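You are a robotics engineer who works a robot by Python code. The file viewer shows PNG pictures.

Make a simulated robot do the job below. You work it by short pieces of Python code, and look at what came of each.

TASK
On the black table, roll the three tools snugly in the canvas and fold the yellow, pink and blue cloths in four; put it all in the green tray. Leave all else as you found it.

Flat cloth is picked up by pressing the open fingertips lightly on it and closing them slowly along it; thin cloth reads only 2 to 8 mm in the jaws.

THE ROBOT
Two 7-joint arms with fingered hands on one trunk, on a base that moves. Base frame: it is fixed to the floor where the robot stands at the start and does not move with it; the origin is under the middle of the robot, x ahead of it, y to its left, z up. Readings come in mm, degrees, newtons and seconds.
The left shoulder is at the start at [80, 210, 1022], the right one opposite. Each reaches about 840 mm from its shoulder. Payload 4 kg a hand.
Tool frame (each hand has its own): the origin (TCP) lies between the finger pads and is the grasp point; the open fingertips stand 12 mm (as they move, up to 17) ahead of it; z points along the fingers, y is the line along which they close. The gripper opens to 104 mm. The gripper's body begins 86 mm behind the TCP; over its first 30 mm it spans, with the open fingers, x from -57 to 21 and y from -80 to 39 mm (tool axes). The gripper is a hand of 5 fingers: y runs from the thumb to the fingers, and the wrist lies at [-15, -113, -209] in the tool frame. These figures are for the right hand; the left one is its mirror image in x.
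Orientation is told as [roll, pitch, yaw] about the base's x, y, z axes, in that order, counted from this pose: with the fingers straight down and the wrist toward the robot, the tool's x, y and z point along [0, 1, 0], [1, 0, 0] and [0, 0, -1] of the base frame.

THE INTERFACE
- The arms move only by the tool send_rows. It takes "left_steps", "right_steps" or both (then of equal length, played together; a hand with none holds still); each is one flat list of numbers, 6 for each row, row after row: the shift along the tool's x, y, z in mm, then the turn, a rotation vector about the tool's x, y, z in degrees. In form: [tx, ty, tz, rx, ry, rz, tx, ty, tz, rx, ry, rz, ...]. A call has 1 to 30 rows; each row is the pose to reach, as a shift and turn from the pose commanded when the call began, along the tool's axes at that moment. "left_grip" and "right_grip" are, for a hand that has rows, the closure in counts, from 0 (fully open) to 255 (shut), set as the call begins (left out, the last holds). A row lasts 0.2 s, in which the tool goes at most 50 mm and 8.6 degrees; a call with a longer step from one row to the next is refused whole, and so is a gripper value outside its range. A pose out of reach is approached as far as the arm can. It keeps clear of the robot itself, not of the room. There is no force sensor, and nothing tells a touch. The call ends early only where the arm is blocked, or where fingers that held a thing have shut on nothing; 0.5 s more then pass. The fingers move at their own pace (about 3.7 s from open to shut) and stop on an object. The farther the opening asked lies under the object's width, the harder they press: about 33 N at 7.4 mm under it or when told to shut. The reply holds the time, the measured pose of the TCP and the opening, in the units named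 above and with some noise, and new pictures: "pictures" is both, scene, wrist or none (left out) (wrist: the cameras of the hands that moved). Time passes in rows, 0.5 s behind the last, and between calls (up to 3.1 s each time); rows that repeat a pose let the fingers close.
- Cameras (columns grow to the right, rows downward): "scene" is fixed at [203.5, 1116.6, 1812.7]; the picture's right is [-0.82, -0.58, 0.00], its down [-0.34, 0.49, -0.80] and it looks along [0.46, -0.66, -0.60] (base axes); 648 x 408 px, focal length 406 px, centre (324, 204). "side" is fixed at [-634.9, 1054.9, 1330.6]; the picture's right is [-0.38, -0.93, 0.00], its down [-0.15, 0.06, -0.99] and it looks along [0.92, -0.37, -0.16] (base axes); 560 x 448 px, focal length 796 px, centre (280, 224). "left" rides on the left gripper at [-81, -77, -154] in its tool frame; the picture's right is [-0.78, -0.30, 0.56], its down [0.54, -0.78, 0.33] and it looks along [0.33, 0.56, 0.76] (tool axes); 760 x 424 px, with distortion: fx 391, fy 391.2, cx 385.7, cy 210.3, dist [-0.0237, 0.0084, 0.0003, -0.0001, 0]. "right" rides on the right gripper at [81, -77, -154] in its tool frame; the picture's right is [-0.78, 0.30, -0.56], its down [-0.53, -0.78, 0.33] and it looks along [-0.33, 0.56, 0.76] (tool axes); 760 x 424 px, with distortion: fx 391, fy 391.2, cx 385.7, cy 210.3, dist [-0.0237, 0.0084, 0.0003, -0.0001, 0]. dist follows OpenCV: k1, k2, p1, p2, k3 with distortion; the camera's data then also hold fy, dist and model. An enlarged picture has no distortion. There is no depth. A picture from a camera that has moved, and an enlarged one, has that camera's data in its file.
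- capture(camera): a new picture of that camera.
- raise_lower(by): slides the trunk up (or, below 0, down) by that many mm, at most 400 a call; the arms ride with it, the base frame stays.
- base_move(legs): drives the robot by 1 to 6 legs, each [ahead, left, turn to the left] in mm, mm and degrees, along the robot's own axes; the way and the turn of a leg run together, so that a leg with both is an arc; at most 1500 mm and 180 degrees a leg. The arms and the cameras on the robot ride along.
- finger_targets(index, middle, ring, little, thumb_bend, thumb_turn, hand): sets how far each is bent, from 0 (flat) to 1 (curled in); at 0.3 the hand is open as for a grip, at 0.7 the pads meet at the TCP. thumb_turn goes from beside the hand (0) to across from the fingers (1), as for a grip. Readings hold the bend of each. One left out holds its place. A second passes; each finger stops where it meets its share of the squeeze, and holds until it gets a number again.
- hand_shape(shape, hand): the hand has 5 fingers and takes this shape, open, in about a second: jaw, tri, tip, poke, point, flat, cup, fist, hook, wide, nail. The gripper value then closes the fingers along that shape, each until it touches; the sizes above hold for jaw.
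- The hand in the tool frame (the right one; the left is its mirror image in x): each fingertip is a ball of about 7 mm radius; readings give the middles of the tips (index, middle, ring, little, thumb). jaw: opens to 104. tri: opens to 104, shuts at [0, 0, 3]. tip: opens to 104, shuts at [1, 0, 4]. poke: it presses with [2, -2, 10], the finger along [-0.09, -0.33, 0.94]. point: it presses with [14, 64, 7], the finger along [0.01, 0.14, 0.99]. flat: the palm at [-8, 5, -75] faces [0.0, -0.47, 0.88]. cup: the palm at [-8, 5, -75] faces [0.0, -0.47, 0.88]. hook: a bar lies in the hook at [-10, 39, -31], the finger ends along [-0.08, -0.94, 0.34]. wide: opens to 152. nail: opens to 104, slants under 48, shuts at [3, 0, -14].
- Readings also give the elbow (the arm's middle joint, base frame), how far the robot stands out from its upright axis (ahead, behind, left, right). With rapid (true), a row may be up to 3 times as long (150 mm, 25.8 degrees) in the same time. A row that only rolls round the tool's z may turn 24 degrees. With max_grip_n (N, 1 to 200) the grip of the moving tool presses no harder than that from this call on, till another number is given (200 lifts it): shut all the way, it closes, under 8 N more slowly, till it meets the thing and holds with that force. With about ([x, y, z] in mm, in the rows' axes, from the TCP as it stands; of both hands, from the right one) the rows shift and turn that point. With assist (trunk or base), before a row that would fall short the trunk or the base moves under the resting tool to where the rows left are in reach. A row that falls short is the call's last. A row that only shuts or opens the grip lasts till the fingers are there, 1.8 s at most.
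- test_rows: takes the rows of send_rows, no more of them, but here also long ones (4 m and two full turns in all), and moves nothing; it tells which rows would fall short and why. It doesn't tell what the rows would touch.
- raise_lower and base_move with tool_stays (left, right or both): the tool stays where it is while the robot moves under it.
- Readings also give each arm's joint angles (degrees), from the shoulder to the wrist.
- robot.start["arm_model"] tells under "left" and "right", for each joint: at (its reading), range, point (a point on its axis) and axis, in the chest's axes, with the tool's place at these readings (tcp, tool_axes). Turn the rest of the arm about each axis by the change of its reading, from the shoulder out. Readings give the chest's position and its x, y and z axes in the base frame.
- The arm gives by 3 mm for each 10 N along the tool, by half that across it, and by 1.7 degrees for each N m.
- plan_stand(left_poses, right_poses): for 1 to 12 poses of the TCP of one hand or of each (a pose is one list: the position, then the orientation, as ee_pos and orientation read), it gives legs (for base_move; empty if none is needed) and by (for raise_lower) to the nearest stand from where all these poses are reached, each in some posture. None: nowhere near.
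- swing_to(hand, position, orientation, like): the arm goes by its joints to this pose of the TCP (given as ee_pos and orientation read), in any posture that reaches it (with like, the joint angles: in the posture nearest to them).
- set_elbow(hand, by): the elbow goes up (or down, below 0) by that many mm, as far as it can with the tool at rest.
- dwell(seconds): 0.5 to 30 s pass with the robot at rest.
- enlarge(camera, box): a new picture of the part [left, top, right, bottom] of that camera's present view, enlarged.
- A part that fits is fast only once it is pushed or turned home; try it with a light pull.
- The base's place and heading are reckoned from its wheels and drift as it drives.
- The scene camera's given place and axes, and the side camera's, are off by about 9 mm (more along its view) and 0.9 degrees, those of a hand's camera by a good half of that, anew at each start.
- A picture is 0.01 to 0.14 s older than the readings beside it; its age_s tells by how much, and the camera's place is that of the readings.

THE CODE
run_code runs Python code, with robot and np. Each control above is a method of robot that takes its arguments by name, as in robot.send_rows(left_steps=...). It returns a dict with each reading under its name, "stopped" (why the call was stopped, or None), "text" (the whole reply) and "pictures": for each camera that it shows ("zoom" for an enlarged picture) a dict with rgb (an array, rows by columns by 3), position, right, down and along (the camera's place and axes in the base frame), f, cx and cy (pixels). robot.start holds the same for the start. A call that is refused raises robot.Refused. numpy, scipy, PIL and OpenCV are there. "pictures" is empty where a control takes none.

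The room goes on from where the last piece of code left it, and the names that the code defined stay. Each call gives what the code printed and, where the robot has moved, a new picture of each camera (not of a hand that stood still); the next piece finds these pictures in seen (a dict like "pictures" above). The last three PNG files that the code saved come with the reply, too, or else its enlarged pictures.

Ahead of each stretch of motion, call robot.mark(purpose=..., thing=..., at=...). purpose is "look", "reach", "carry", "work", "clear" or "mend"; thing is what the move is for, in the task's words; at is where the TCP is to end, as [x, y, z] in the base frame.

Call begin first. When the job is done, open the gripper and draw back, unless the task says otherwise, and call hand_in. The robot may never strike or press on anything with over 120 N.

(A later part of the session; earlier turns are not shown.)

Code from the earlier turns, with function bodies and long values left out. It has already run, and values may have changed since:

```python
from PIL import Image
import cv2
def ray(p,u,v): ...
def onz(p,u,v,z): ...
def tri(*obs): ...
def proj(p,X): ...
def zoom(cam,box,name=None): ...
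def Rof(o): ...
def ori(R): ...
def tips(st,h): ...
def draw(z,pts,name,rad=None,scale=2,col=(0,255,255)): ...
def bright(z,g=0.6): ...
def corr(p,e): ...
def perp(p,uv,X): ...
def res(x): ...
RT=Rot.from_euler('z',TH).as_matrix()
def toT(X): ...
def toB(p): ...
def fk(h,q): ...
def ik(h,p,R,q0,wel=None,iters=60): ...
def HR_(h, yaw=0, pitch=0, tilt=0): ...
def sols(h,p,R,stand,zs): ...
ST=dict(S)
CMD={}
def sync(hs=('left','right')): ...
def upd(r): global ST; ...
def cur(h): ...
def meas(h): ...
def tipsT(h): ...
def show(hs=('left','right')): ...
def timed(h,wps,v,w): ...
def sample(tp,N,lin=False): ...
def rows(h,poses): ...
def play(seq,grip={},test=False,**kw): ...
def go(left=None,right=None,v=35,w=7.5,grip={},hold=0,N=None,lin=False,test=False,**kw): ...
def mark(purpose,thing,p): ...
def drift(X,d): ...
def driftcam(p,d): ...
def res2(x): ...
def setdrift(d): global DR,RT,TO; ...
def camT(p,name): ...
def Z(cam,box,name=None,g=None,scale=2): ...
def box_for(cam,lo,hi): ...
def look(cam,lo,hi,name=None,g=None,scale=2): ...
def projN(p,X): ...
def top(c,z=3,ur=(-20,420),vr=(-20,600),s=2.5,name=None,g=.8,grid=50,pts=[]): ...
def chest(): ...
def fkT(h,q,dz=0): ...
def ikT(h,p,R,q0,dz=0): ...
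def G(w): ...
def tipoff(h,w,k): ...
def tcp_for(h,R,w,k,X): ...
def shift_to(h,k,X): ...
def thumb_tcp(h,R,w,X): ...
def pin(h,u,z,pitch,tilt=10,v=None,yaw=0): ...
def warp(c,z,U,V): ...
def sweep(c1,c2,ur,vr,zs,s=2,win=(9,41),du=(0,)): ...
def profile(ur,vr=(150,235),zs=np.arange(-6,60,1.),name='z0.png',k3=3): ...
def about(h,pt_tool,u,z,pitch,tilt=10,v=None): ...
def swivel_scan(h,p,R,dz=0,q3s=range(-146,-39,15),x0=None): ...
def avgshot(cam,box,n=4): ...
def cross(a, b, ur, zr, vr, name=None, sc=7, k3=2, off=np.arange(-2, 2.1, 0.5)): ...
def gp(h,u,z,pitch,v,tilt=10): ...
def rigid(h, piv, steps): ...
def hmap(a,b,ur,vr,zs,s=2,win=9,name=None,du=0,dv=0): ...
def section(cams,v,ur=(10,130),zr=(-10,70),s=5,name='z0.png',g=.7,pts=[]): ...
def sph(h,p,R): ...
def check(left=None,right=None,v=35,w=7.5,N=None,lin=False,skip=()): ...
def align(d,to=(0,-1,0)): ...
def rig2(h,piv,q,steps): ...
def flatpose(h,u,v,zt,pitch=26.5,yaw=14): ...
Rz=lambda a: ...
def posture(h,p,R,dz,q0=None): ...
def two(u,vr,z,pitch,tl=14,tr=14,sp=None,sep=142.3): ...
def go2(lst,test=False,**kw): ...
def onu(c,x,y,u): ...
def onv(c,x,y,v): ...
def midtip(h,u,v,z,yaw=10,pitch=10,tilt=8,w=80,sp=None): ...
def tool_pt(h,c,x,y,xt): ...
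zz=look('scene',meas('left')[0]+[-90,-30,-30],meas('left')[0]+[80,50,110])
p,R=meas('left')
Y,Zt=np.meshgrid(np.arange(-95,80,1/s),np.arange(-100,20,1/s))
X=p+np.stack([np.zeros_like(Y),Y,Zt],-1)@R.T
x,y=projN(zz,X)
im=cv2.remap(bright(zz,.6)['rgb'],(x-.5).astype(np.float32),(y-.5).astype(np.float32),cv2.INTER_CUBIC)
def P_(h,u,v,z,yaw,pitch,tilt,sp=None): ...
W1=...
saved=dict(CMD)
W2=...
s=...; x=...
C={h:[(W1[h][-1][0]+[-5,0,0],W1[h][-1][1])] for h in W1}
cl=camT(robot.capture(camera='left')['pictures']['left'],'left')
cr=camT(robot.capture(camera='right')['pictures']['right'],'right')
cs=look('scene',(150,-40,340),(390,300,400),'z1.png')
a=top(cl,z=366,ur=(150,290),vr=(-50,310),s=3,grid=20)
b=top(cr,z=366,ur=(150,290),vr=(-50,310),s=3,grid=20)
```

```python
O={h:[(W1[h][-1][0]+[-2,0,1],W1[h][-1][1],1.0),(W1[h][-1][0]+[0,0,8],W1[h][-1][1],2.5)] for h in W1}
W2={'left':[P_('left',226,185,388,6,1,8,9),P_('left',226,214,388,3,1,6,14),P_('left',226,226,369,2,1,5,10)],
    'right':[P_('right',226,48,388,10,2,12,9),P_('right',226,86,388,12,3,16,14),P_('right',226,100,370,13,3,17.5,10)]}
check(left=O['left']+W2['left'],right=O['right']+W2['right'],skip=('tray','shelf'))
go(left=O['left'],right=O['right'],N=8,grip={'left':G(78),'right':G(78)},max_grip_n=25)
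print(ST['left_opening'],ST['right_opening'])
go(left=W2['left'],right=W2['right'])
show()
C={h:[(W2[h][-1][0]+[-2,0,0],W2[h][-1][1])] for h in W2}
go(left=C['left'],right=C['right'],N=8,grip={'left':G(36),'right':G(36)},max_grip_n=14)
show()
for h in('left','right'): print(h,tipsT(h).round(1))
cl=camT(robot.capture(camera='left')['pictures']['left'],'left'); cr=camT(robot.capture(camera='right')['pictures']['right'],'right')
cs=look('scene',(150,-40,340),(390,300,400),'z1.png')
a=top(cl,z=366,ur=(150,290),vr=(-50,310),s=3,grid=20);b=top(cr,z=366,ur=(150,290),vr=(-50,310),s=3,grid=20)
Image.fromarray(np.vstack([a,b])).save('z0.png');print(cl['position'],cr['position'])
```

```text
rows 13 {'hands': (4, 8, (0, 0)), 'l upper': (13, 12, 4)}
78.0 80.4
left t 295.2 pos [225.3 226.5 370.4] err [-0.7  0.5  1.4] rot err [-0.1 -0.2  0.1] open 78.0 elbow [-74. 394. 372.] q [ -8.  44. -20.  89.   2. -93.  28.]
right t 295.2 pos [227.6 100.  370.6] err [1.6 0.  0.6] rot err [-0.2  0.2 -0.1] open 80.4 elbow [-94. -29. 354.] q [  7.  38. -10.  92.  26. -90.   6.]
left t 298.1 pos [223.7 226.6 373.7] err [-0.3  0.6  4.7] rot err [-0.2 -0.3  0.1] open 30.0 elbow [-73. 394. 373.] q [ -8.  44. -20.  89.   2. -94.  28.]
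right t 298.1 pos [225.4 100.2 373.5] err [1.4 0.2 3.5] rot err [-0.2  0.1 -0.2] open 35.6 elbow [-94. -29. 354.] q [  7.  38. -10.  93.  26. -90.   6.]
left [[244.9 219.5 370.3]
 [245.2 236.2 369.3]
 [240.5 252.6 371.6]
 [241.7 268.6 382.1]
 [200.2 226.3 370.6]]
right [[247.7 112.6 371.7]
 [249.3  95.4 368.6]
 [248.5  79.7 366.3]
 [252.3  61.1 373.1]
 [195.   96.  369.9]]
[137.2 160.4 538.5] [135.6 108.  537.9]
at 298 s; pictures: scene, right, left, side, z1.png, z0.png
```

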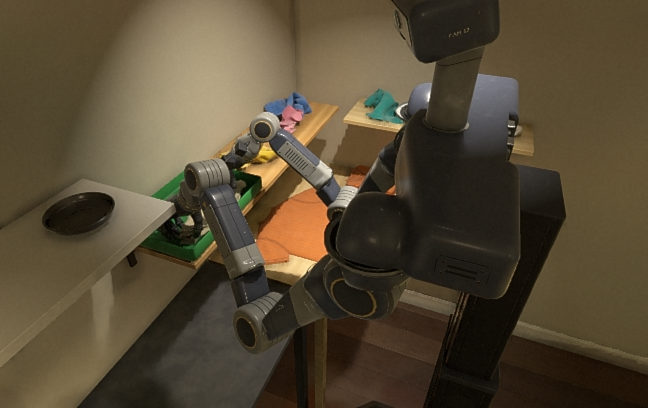

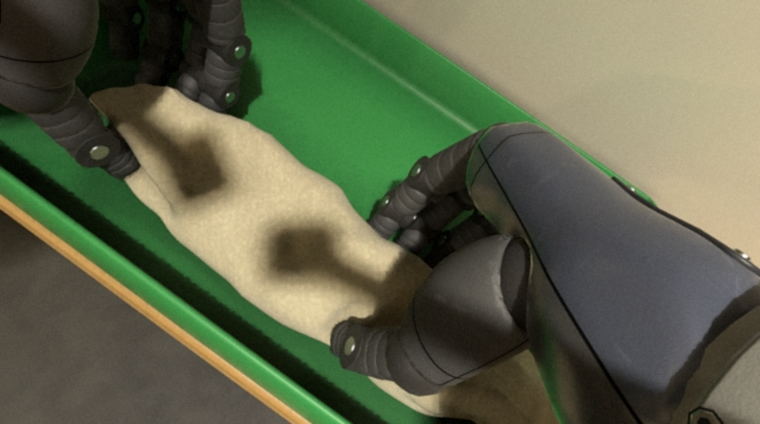

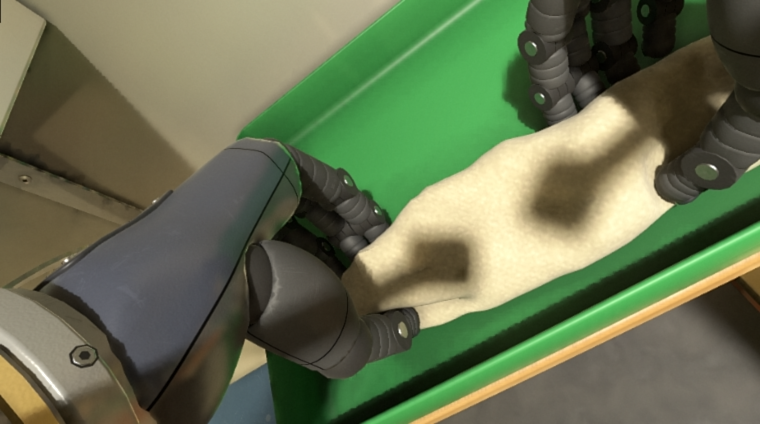

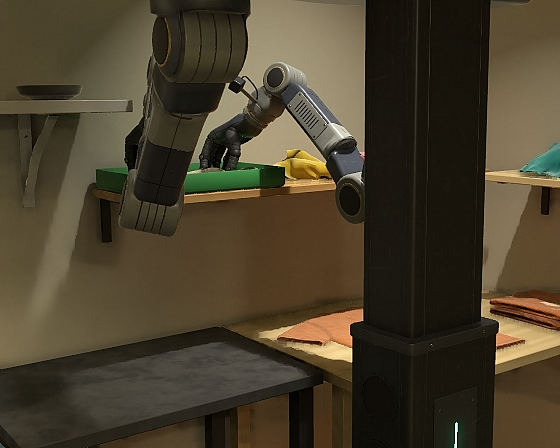

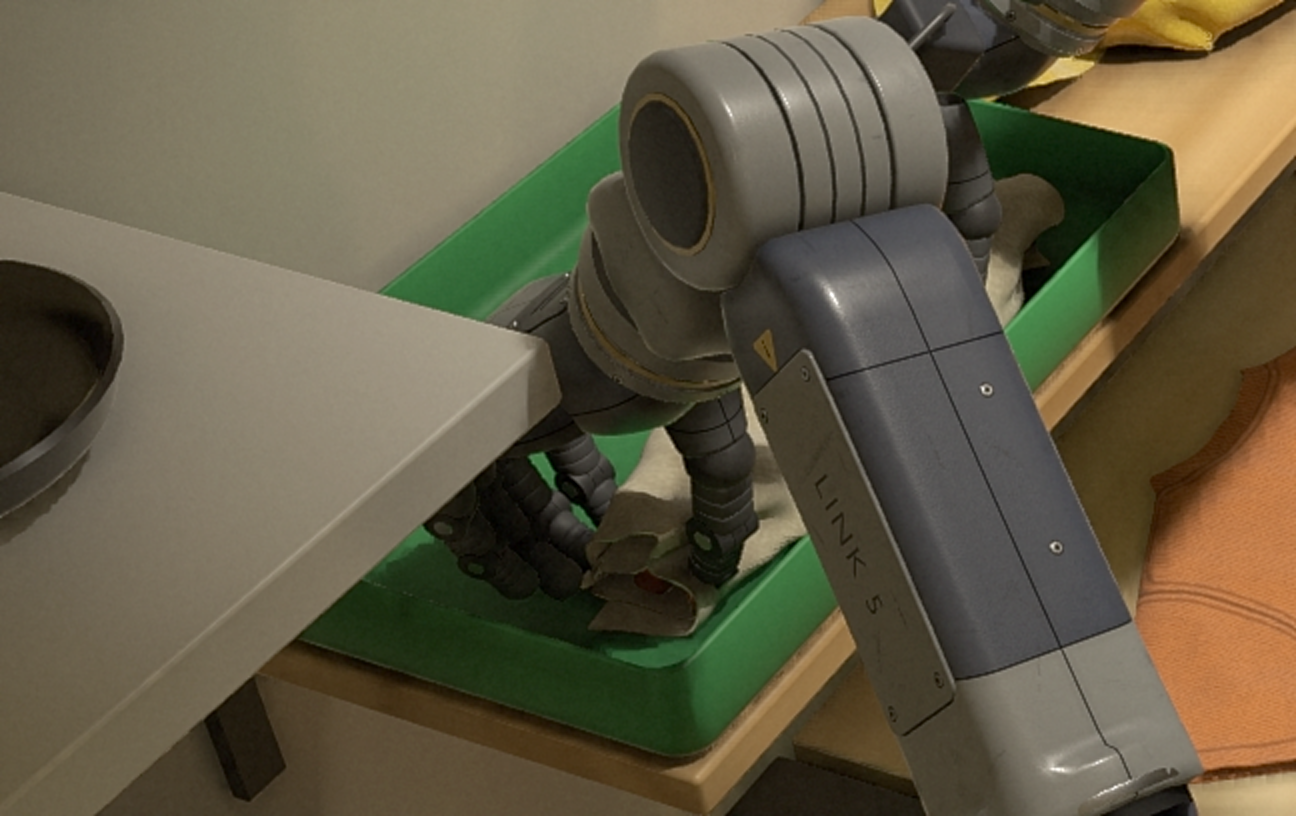

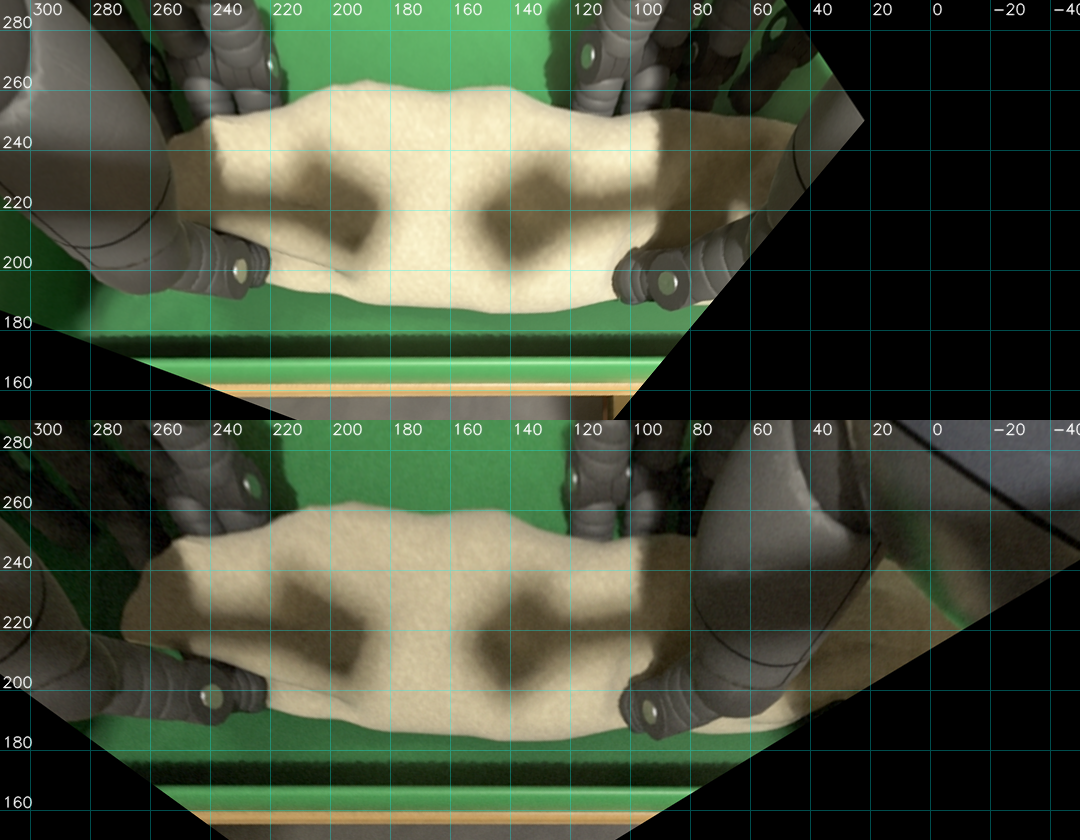

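```python
O={h:[(W2[h][-1][0]+[-1,0,1],W2[h][-1][1],0.4),(W2[h][-1][0]+[0,0,7],W2[h][-1][1],2.5)] for h in W2}
mark('clear','canvas roll',(235,-130,475))
go(left=O['left'],right=O['right'],N=6,grip={'left':G(74),'right':G(74)},max_grip_n=25)
W={'left':[P_('left',226,222,415,2,2,5,18),P_('left',205,190,455,3,8,8,25),P_('left',178,168,462,4,10,10,25)],
   'right':[P_('right',226,94,418,11,3,16,18),P_('right',228,10,465,3,7,12,40),P_('right',235,-130,475,-12,8,8,45)]}
check(left=W['left'],right=W['right'],skip=('tray','shelf'))
go(left=W['left'],right=W['right'])
show()
cl=camT(robot.capture(camera='left')['pictures']['left'],'left'); cr=camT(robot.capture(camera='right')['pictures']['right'],'right')
cs=look('scene',(150,-40,340),(390,300,400),'z1.png')
cd=look('side',(170,-30,340),(330,300,420))
a=top(cl,z=366,ur=(150,290),vr=(-50,310),s=3,grid=20);b=top(cr,z=366,ur=(150,290),vr=(-50,310),s=3,grid=20)
Image.fromarray(np.vstack([a,b])).save('z0.png');print(cl['position'],cr['position'])
section([cl,cr,cs,cd],150,ur=(160,280),zr=(345,405),s=5,name='z2.png')
```

```text
rows 8 {'hands': (3, 1, (0, 0)), 'l upper': (14, 0, 4)}
left t 303.0 pos [177.1 167.1 463. ] err [-0.9 -0.9  1. ] rot err [ 0.1 -0.1  0.1] open 73.6 elbow [-59. 364. 391.] q [ -16.   49.  -21.  101.   -0. -102.   35.]
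right t 303.0 pos [ 236.4 -129.7  477. ] err [1.4 0.3 2. ] rot err [ 0.2 -0.2  0. ] open 76.4 elbow [ -59. -103.  404.] q [  25.   52.   -5.   94.   17. -101.    4.]
[ 64.2 119.3 617.8] [150.3 -56.6 626.5]
at 303 s; pictures: scene, right, left, side, z1.png, z0.png, z2.png
```

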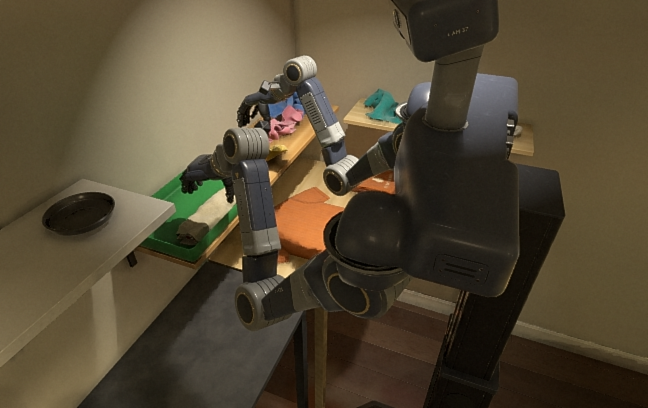

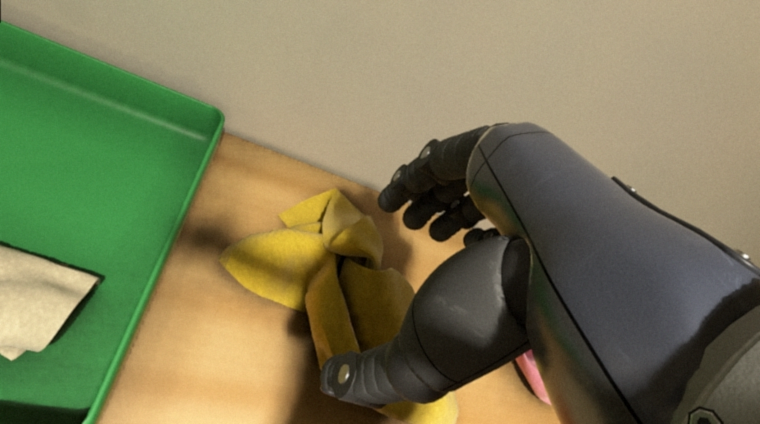

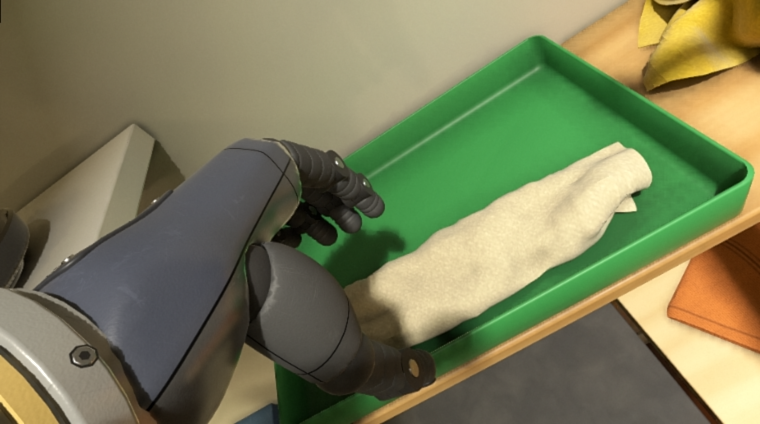

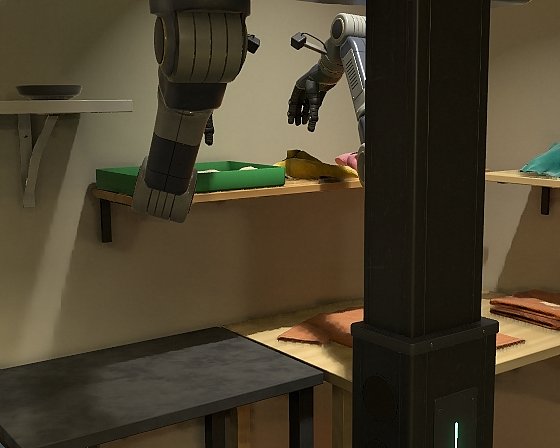

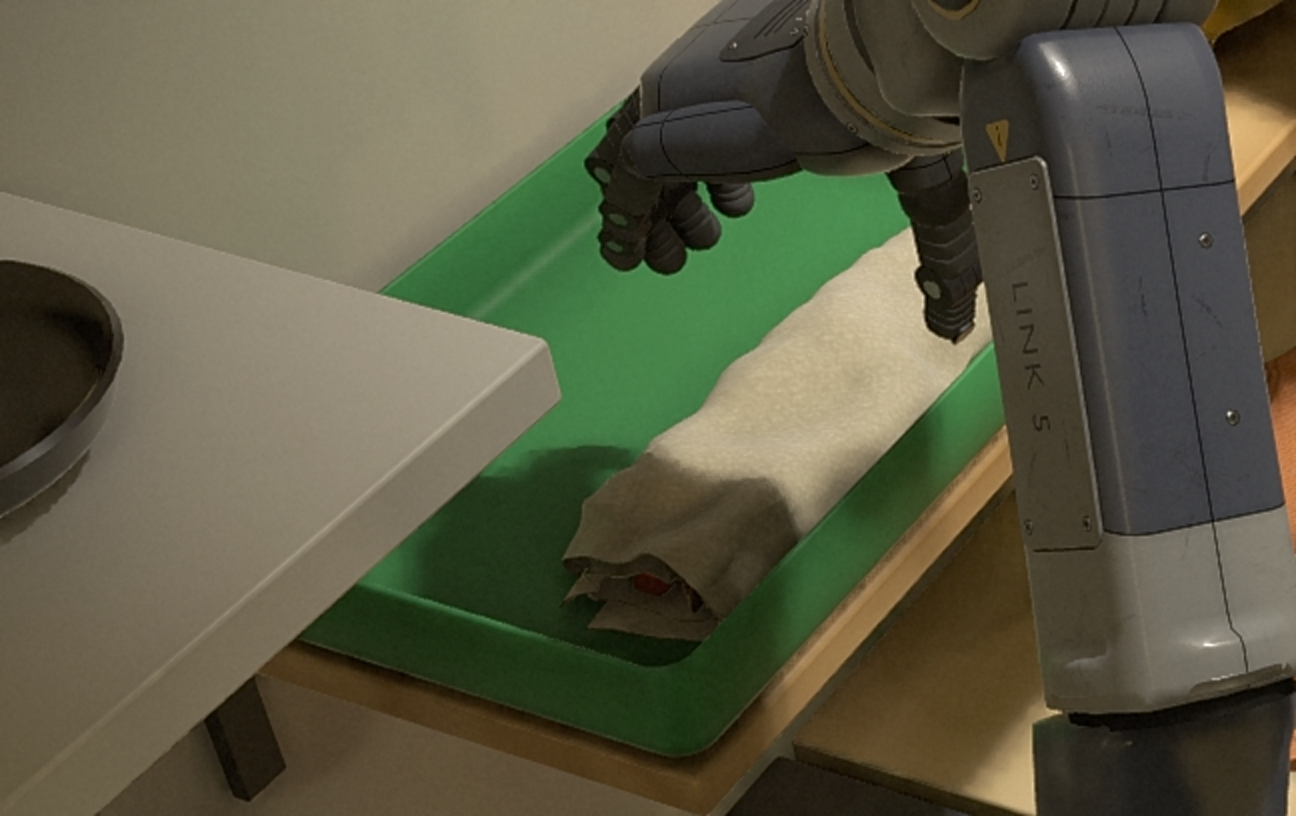

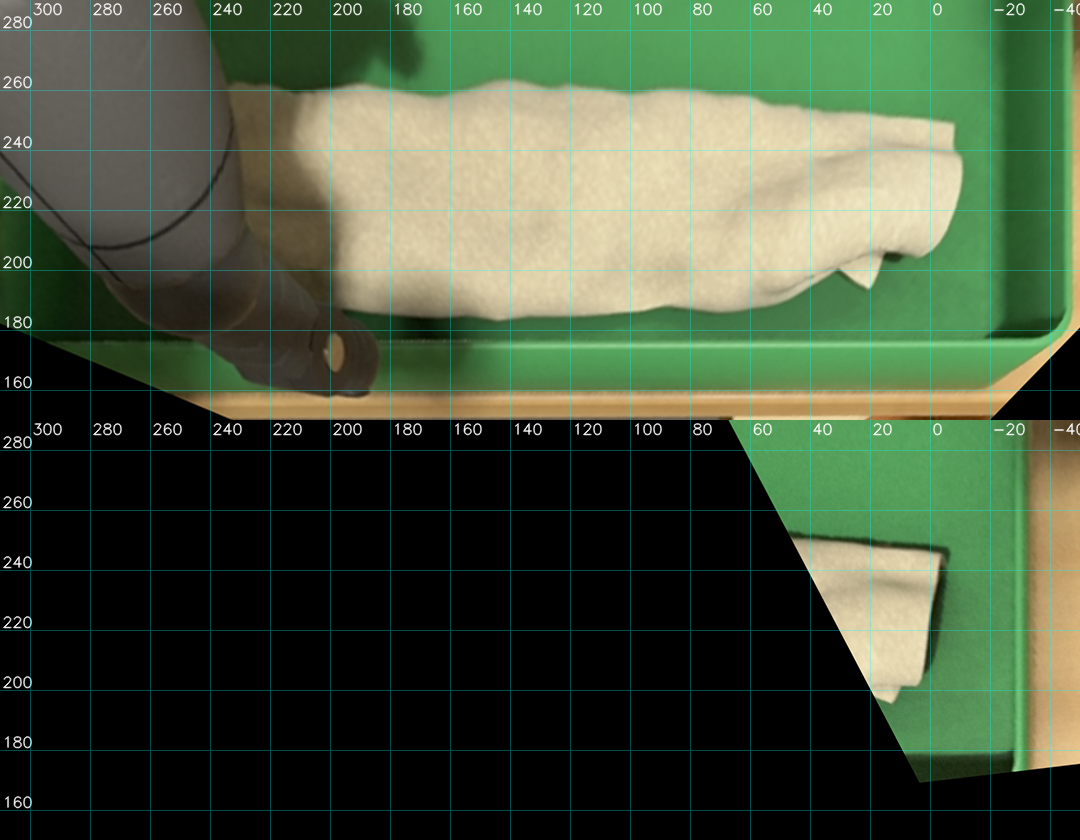

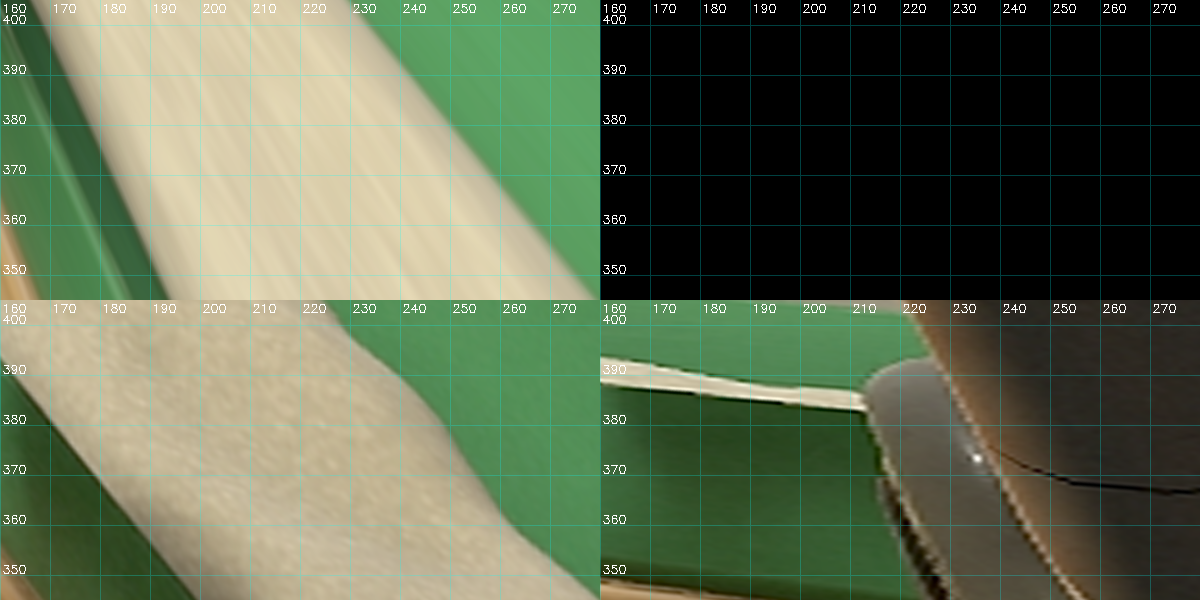

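```python
yl=Z('left',(600,0,760,130));yr=Z('right',(200,160,470,424),'z0.png',g=.7)
mark('reach','yellow cloth',(45,330,200))
upd(robot.hand_shape(shape='tri',hand='left'));upd(robot.hand_shape(shape='tri',hand='right'))
W=[(np.array([85.,205,430]),HR_('left',0,20,18),40),(np.array([45.,290,305]),HR_('left',0,18,33),45),(np.array([45.,330,200]),HR_('left',0,15,50),45)]
check(left=W)
go(left=W,grip={'left':G(60)},max_grip_n=25)
show()
ys=look('scene',(170,-290,345),(390,-70,415),'z1.png',g=.7)
yd=look('side',(170,-300,345),(380,-70,420),'z2.png',g=.65)
```

```text
rows 9 {}
left t 307.3 pos [ 44.4 330.5 201.3] err [-0.6  0.5  1.3] rot err [-0.2 -0.2 -0.1] open 60.8 elbow [-379.  396.  325.] q [  6. -18.  15.  98.  78. -60. -39.]
right t 307.3 pos [ 236.1 -129.   477. ] err [1.1 1.  2. ] rot err [ 0.2 -0.1  0.1] open 97.0 elbow [ -59. -103.  404.] q [  25.   52.   -5.   94.   17. -101.    4.]
at 308 s; pictures: scene, right, left, side, z0.png, z1.png, z2.png
```

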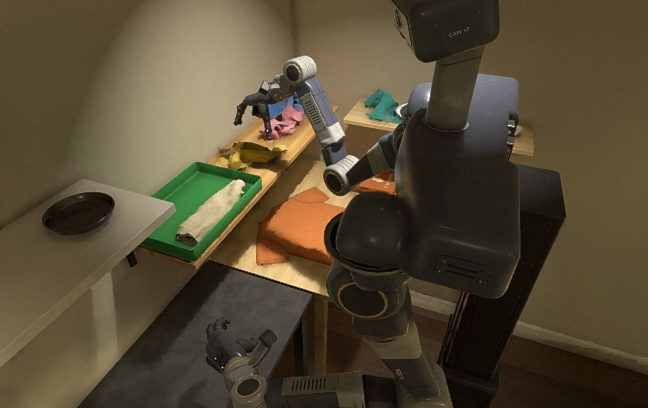

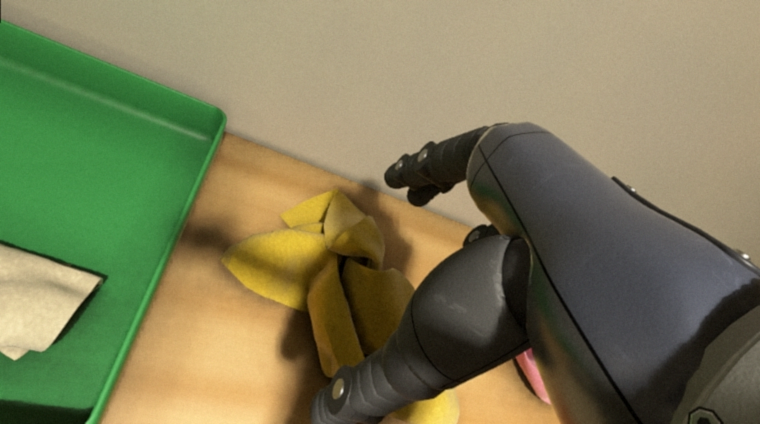

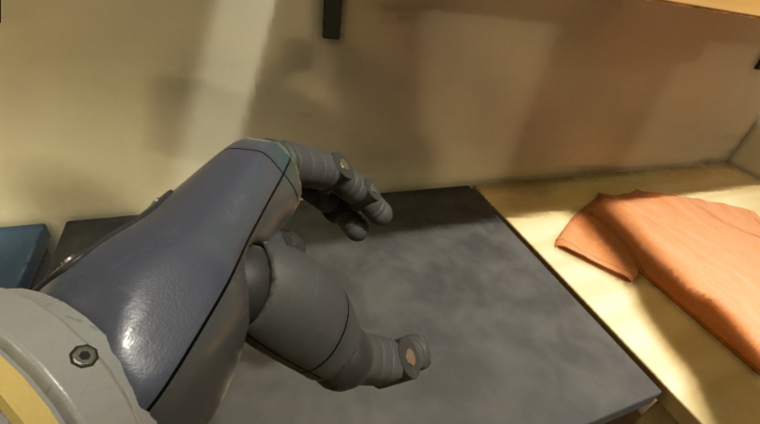

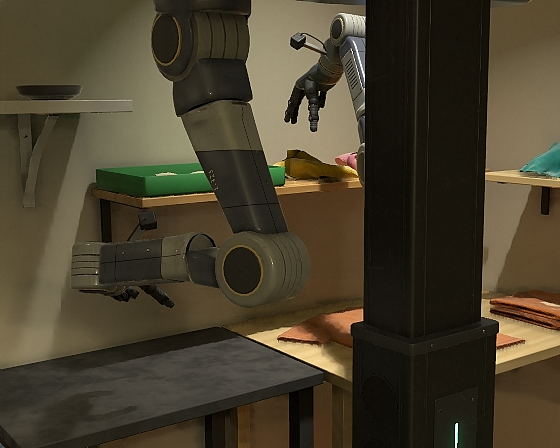

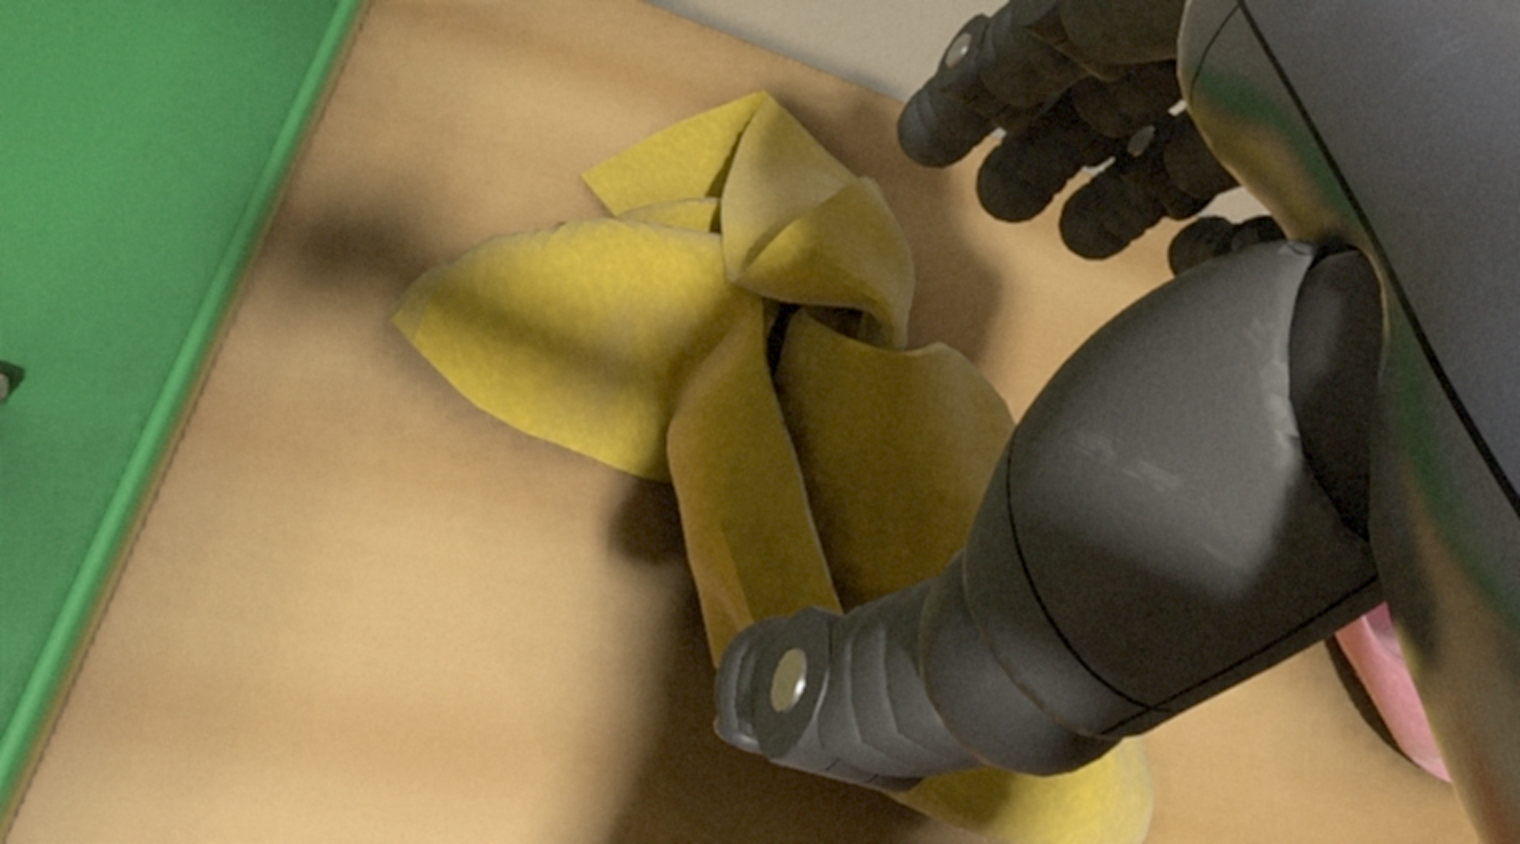

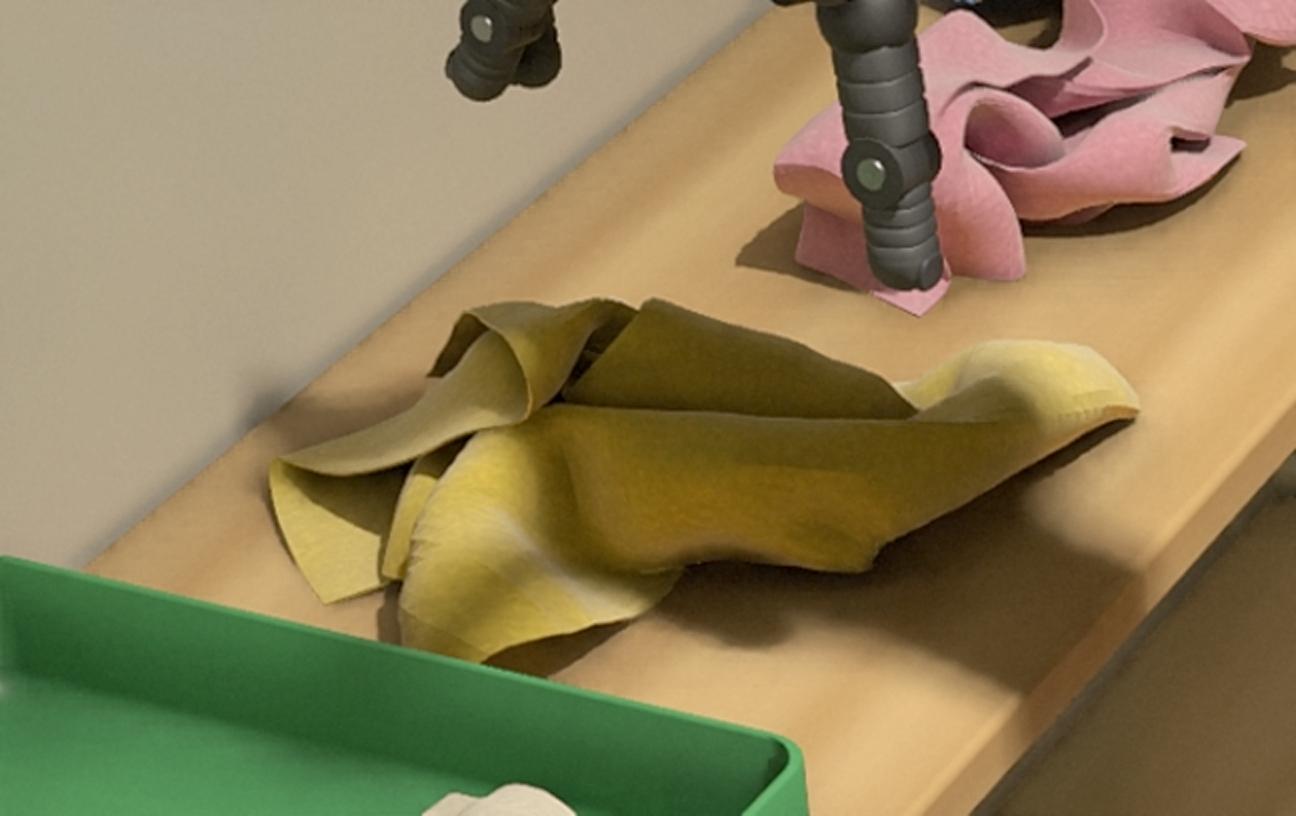

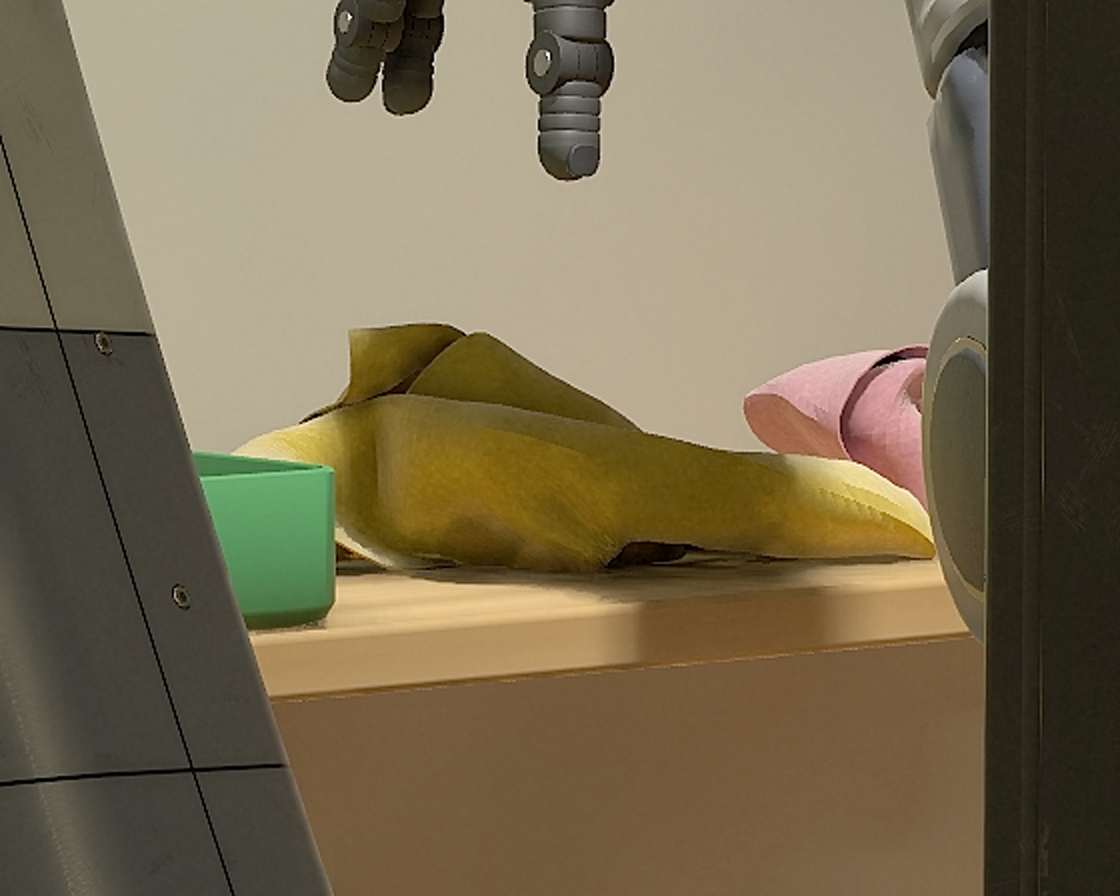

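```python
show()
def T2(*a): 
    X,e=tri(*[(c,x/2,y/2) for c,x,y in a]);return X.round(1),e
print('C2',T2((yr,582,177),(ys,325,602)))
print('back fold',T2((yr,765,93),(ys,272,462)))
print('near edge end',T2((yr,668,480),(ys,680,578)))
print('C3',T2((ys,1139,412),(yd,934,553)))
print('C1 on shelf',onz(yr,390/2,320/2,351).round(1))
draw(bright(yl,.7),[onz(yr,390/2,320/2,z) for z in(350,355,360,365)],'z0.png')
y1=Z('right',(205,205,335,325),'z1.png',g=.7)
y2=look('scene',(255,-150,348),(335,-70,385),'z2.png',g=.7)
```

```text
left t 307.3 pos [ 44.4 330.5 201.3] err [-0.6  0.5  1.3] rot err [-0.2 -0.2 -0.1] open 60.8 elbow [-379.  396.  325.] q [  6. -18.  15.  98.  78. -60. -39.]
right t 307.3 pos [ 236.1 -129.   477. ] err [1.1 1.  2. ] rot err [ 0.2 -0.1  0.1] open 97.0 elbow [ -59. -103.  404.] q [  25.   52.   -5.   94.   17. -101.    4.]
C2 (array([335.7, -95.9, 349.9]), [1.1, 1.1])
back fold (array([ 377.5, -138.6,  357.5]), [1.5, 1.5])
near edge end (array([ 258.9, -132.4,  354.1]), [2.1, 2.1])
C3 (array([ 190.6, -252.3,  352.1]), [0.8, 0.8])
C1 on shelf [283.2 -62.8 351. ]
at 311 s; pictures: z0.png, z1.png, z2.png
```

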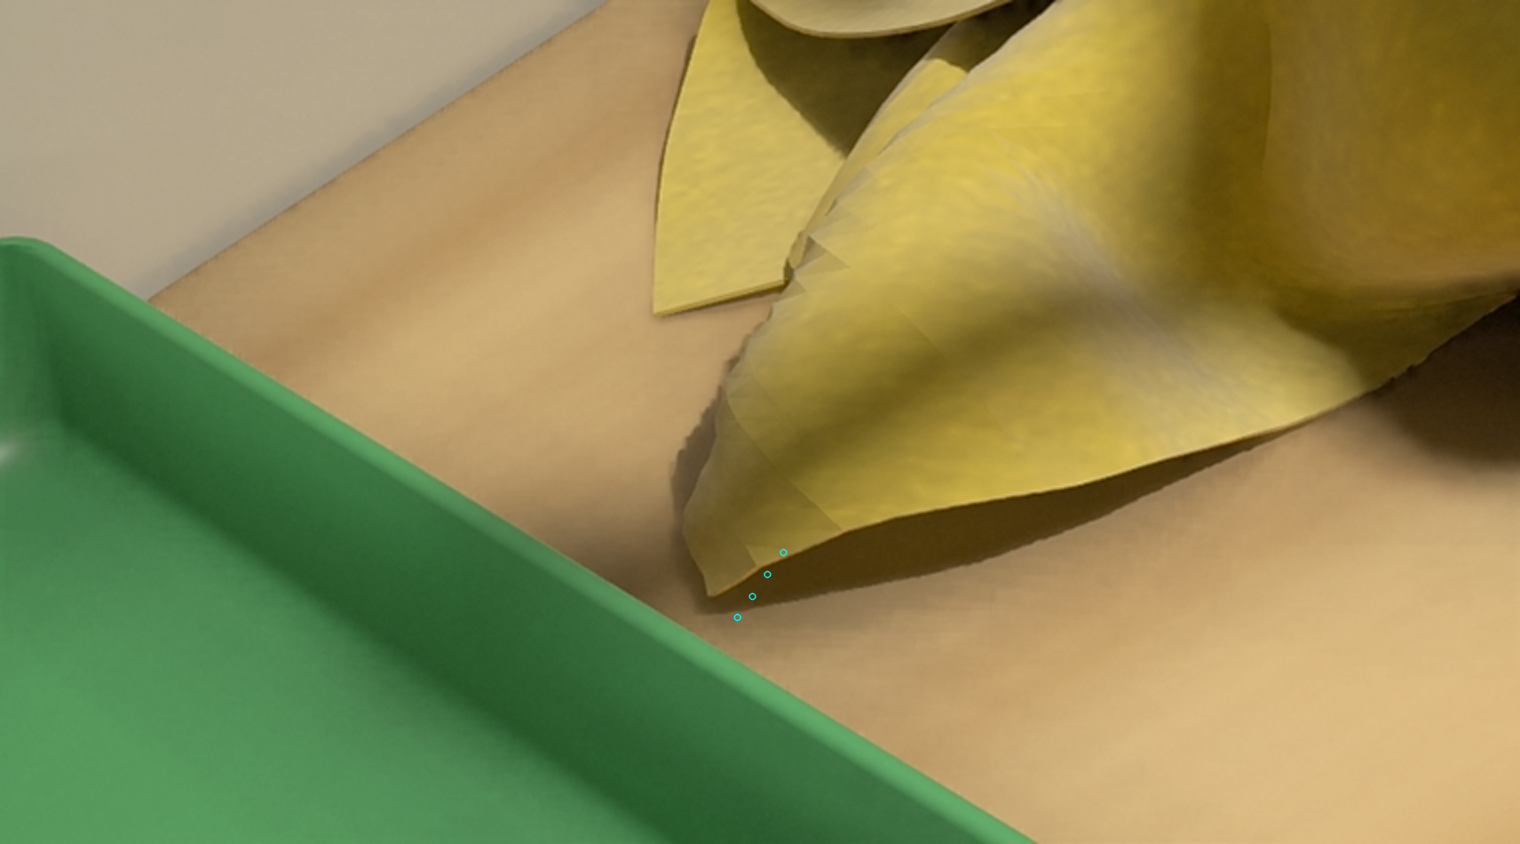

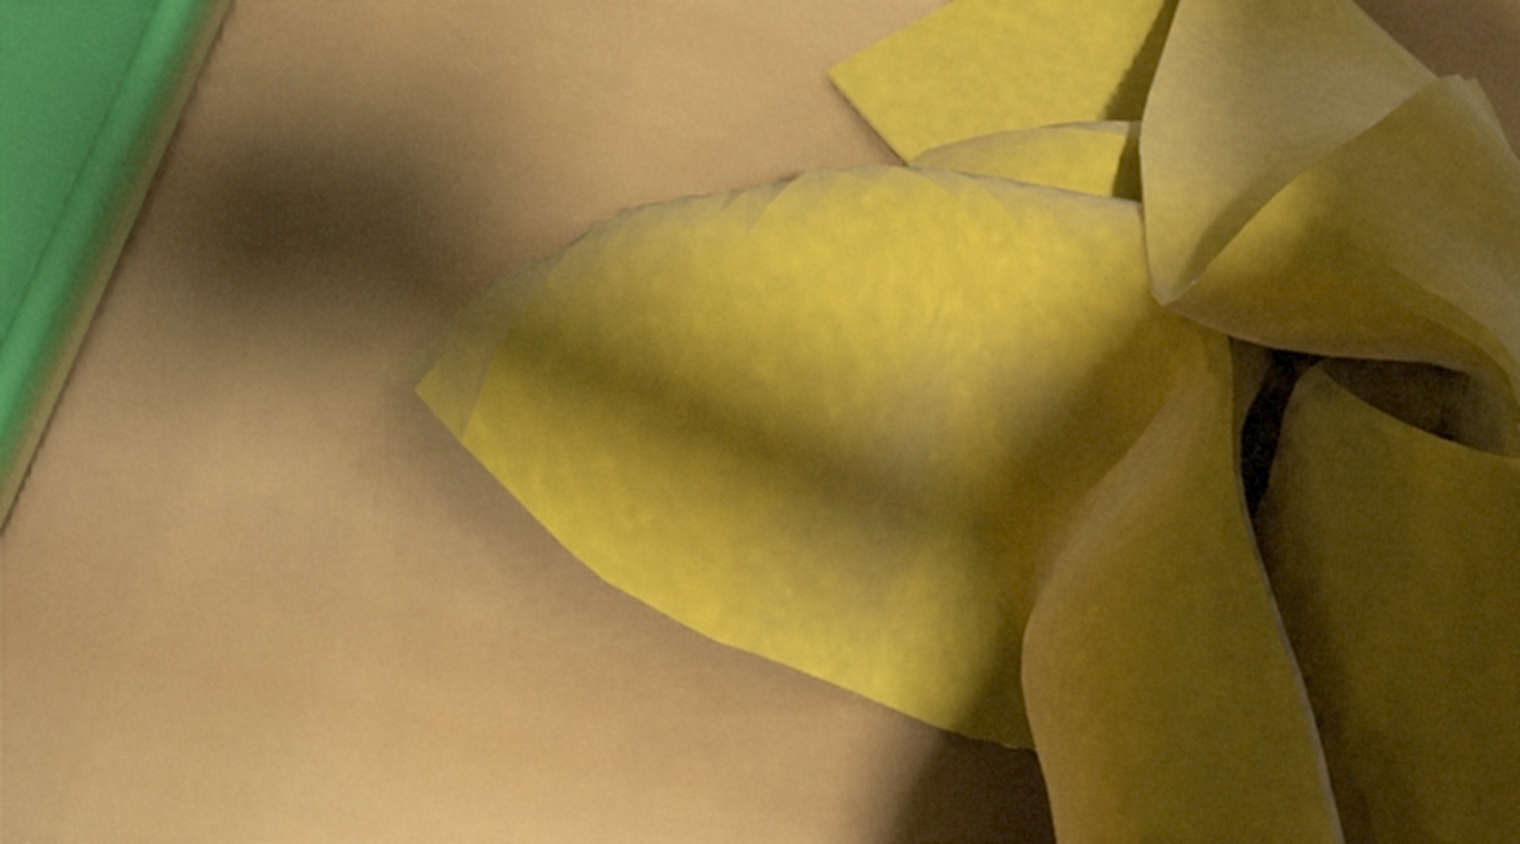

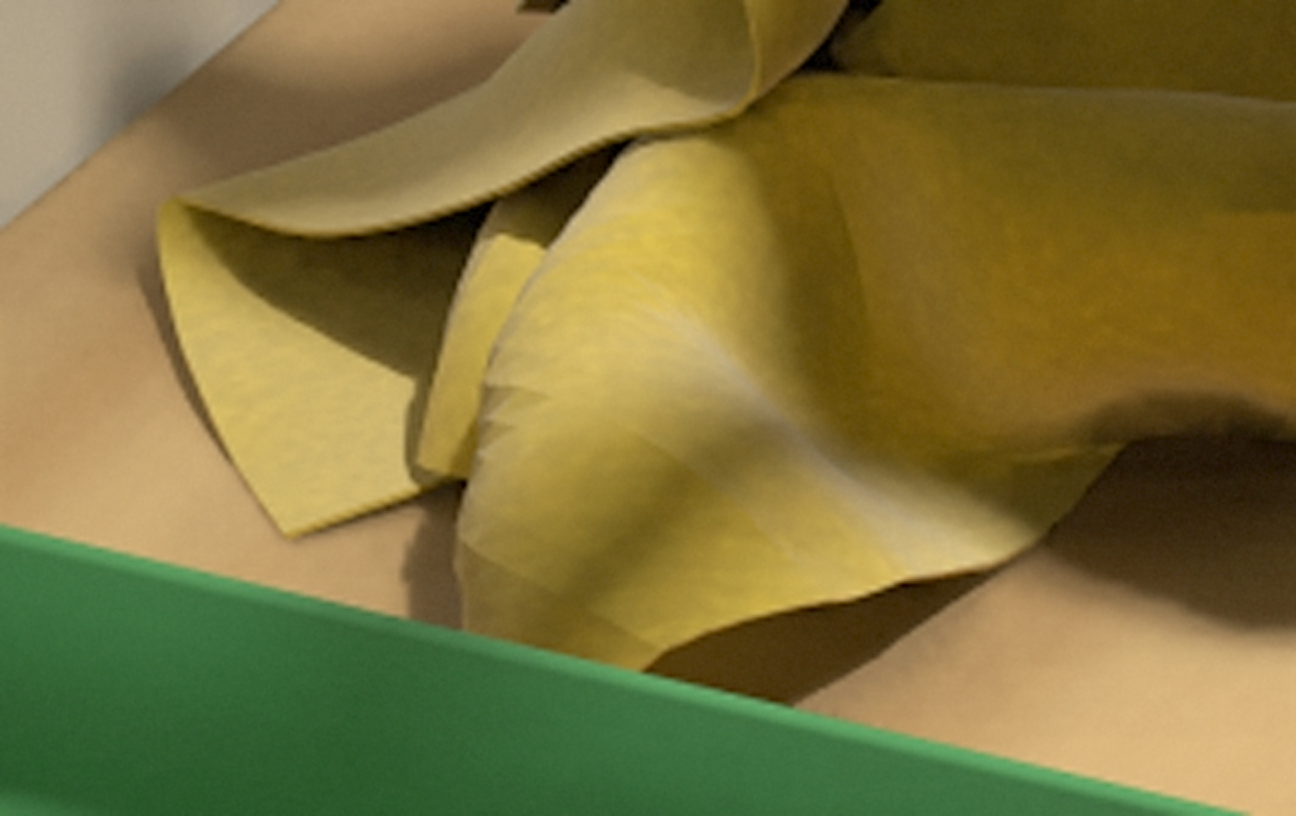

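```python
Rg=HR_('right',-30,3,22)
pg=np.array([200.,-236,363])
W=[(np.array([215.,-205,455]),HR_('right',-23,6,16),35),(pg-Rg[:,2]*55,Rg,20)]
check(right=W,skip=('shelf',))
go(right=W,test=True)
mark('reach','yellow cloth',pg)
go(right=W,grip={'right':G(50)},max_grip_n=25)
show(['right']);print(np.round(ST['right_fingertips'],1))
y1=look('right',(170,-280,348),(260,-190,385),'z0.png',g=.7)
y2=look('scene',(170,-280,348),(260,-190,385),'z1.png',g=.7)
y3=look('side',(170,-280,348),(260,-190,385),'z2.png',g=.7)
```

```text
rows 6 {}
every row is in reach
right fingertips at the last pose, as now bent (base frame): [[1021.0, 198.0, 1220.0], [1017.0, 182.0, 1212.0], [941.0, 166.0, 1257.0], [936.0, 153.0, 1259.0], [905.0, 223.0, 1211.0]]
right t 314.5 pos [ 188.2 -251.7  416. ] err [0.8 0.8 2.1] rot err [-0.2 -0.2  0.2] open 50.0 elbow [-103. -120.  375.] q [ 37.  44.   8.  90.  21. -96.   3.]
[[  9.   32.2   5.1]
 [ -9.2  33.2   4. ]
 [-24.7  -6.7 -54.8]
 [-36.2  -8.3 -62. ]
 [  0.1 -32.2   3.8]]
at 314 s; pictures: scene, right, side, z0.png, z1.png, z2.png
```

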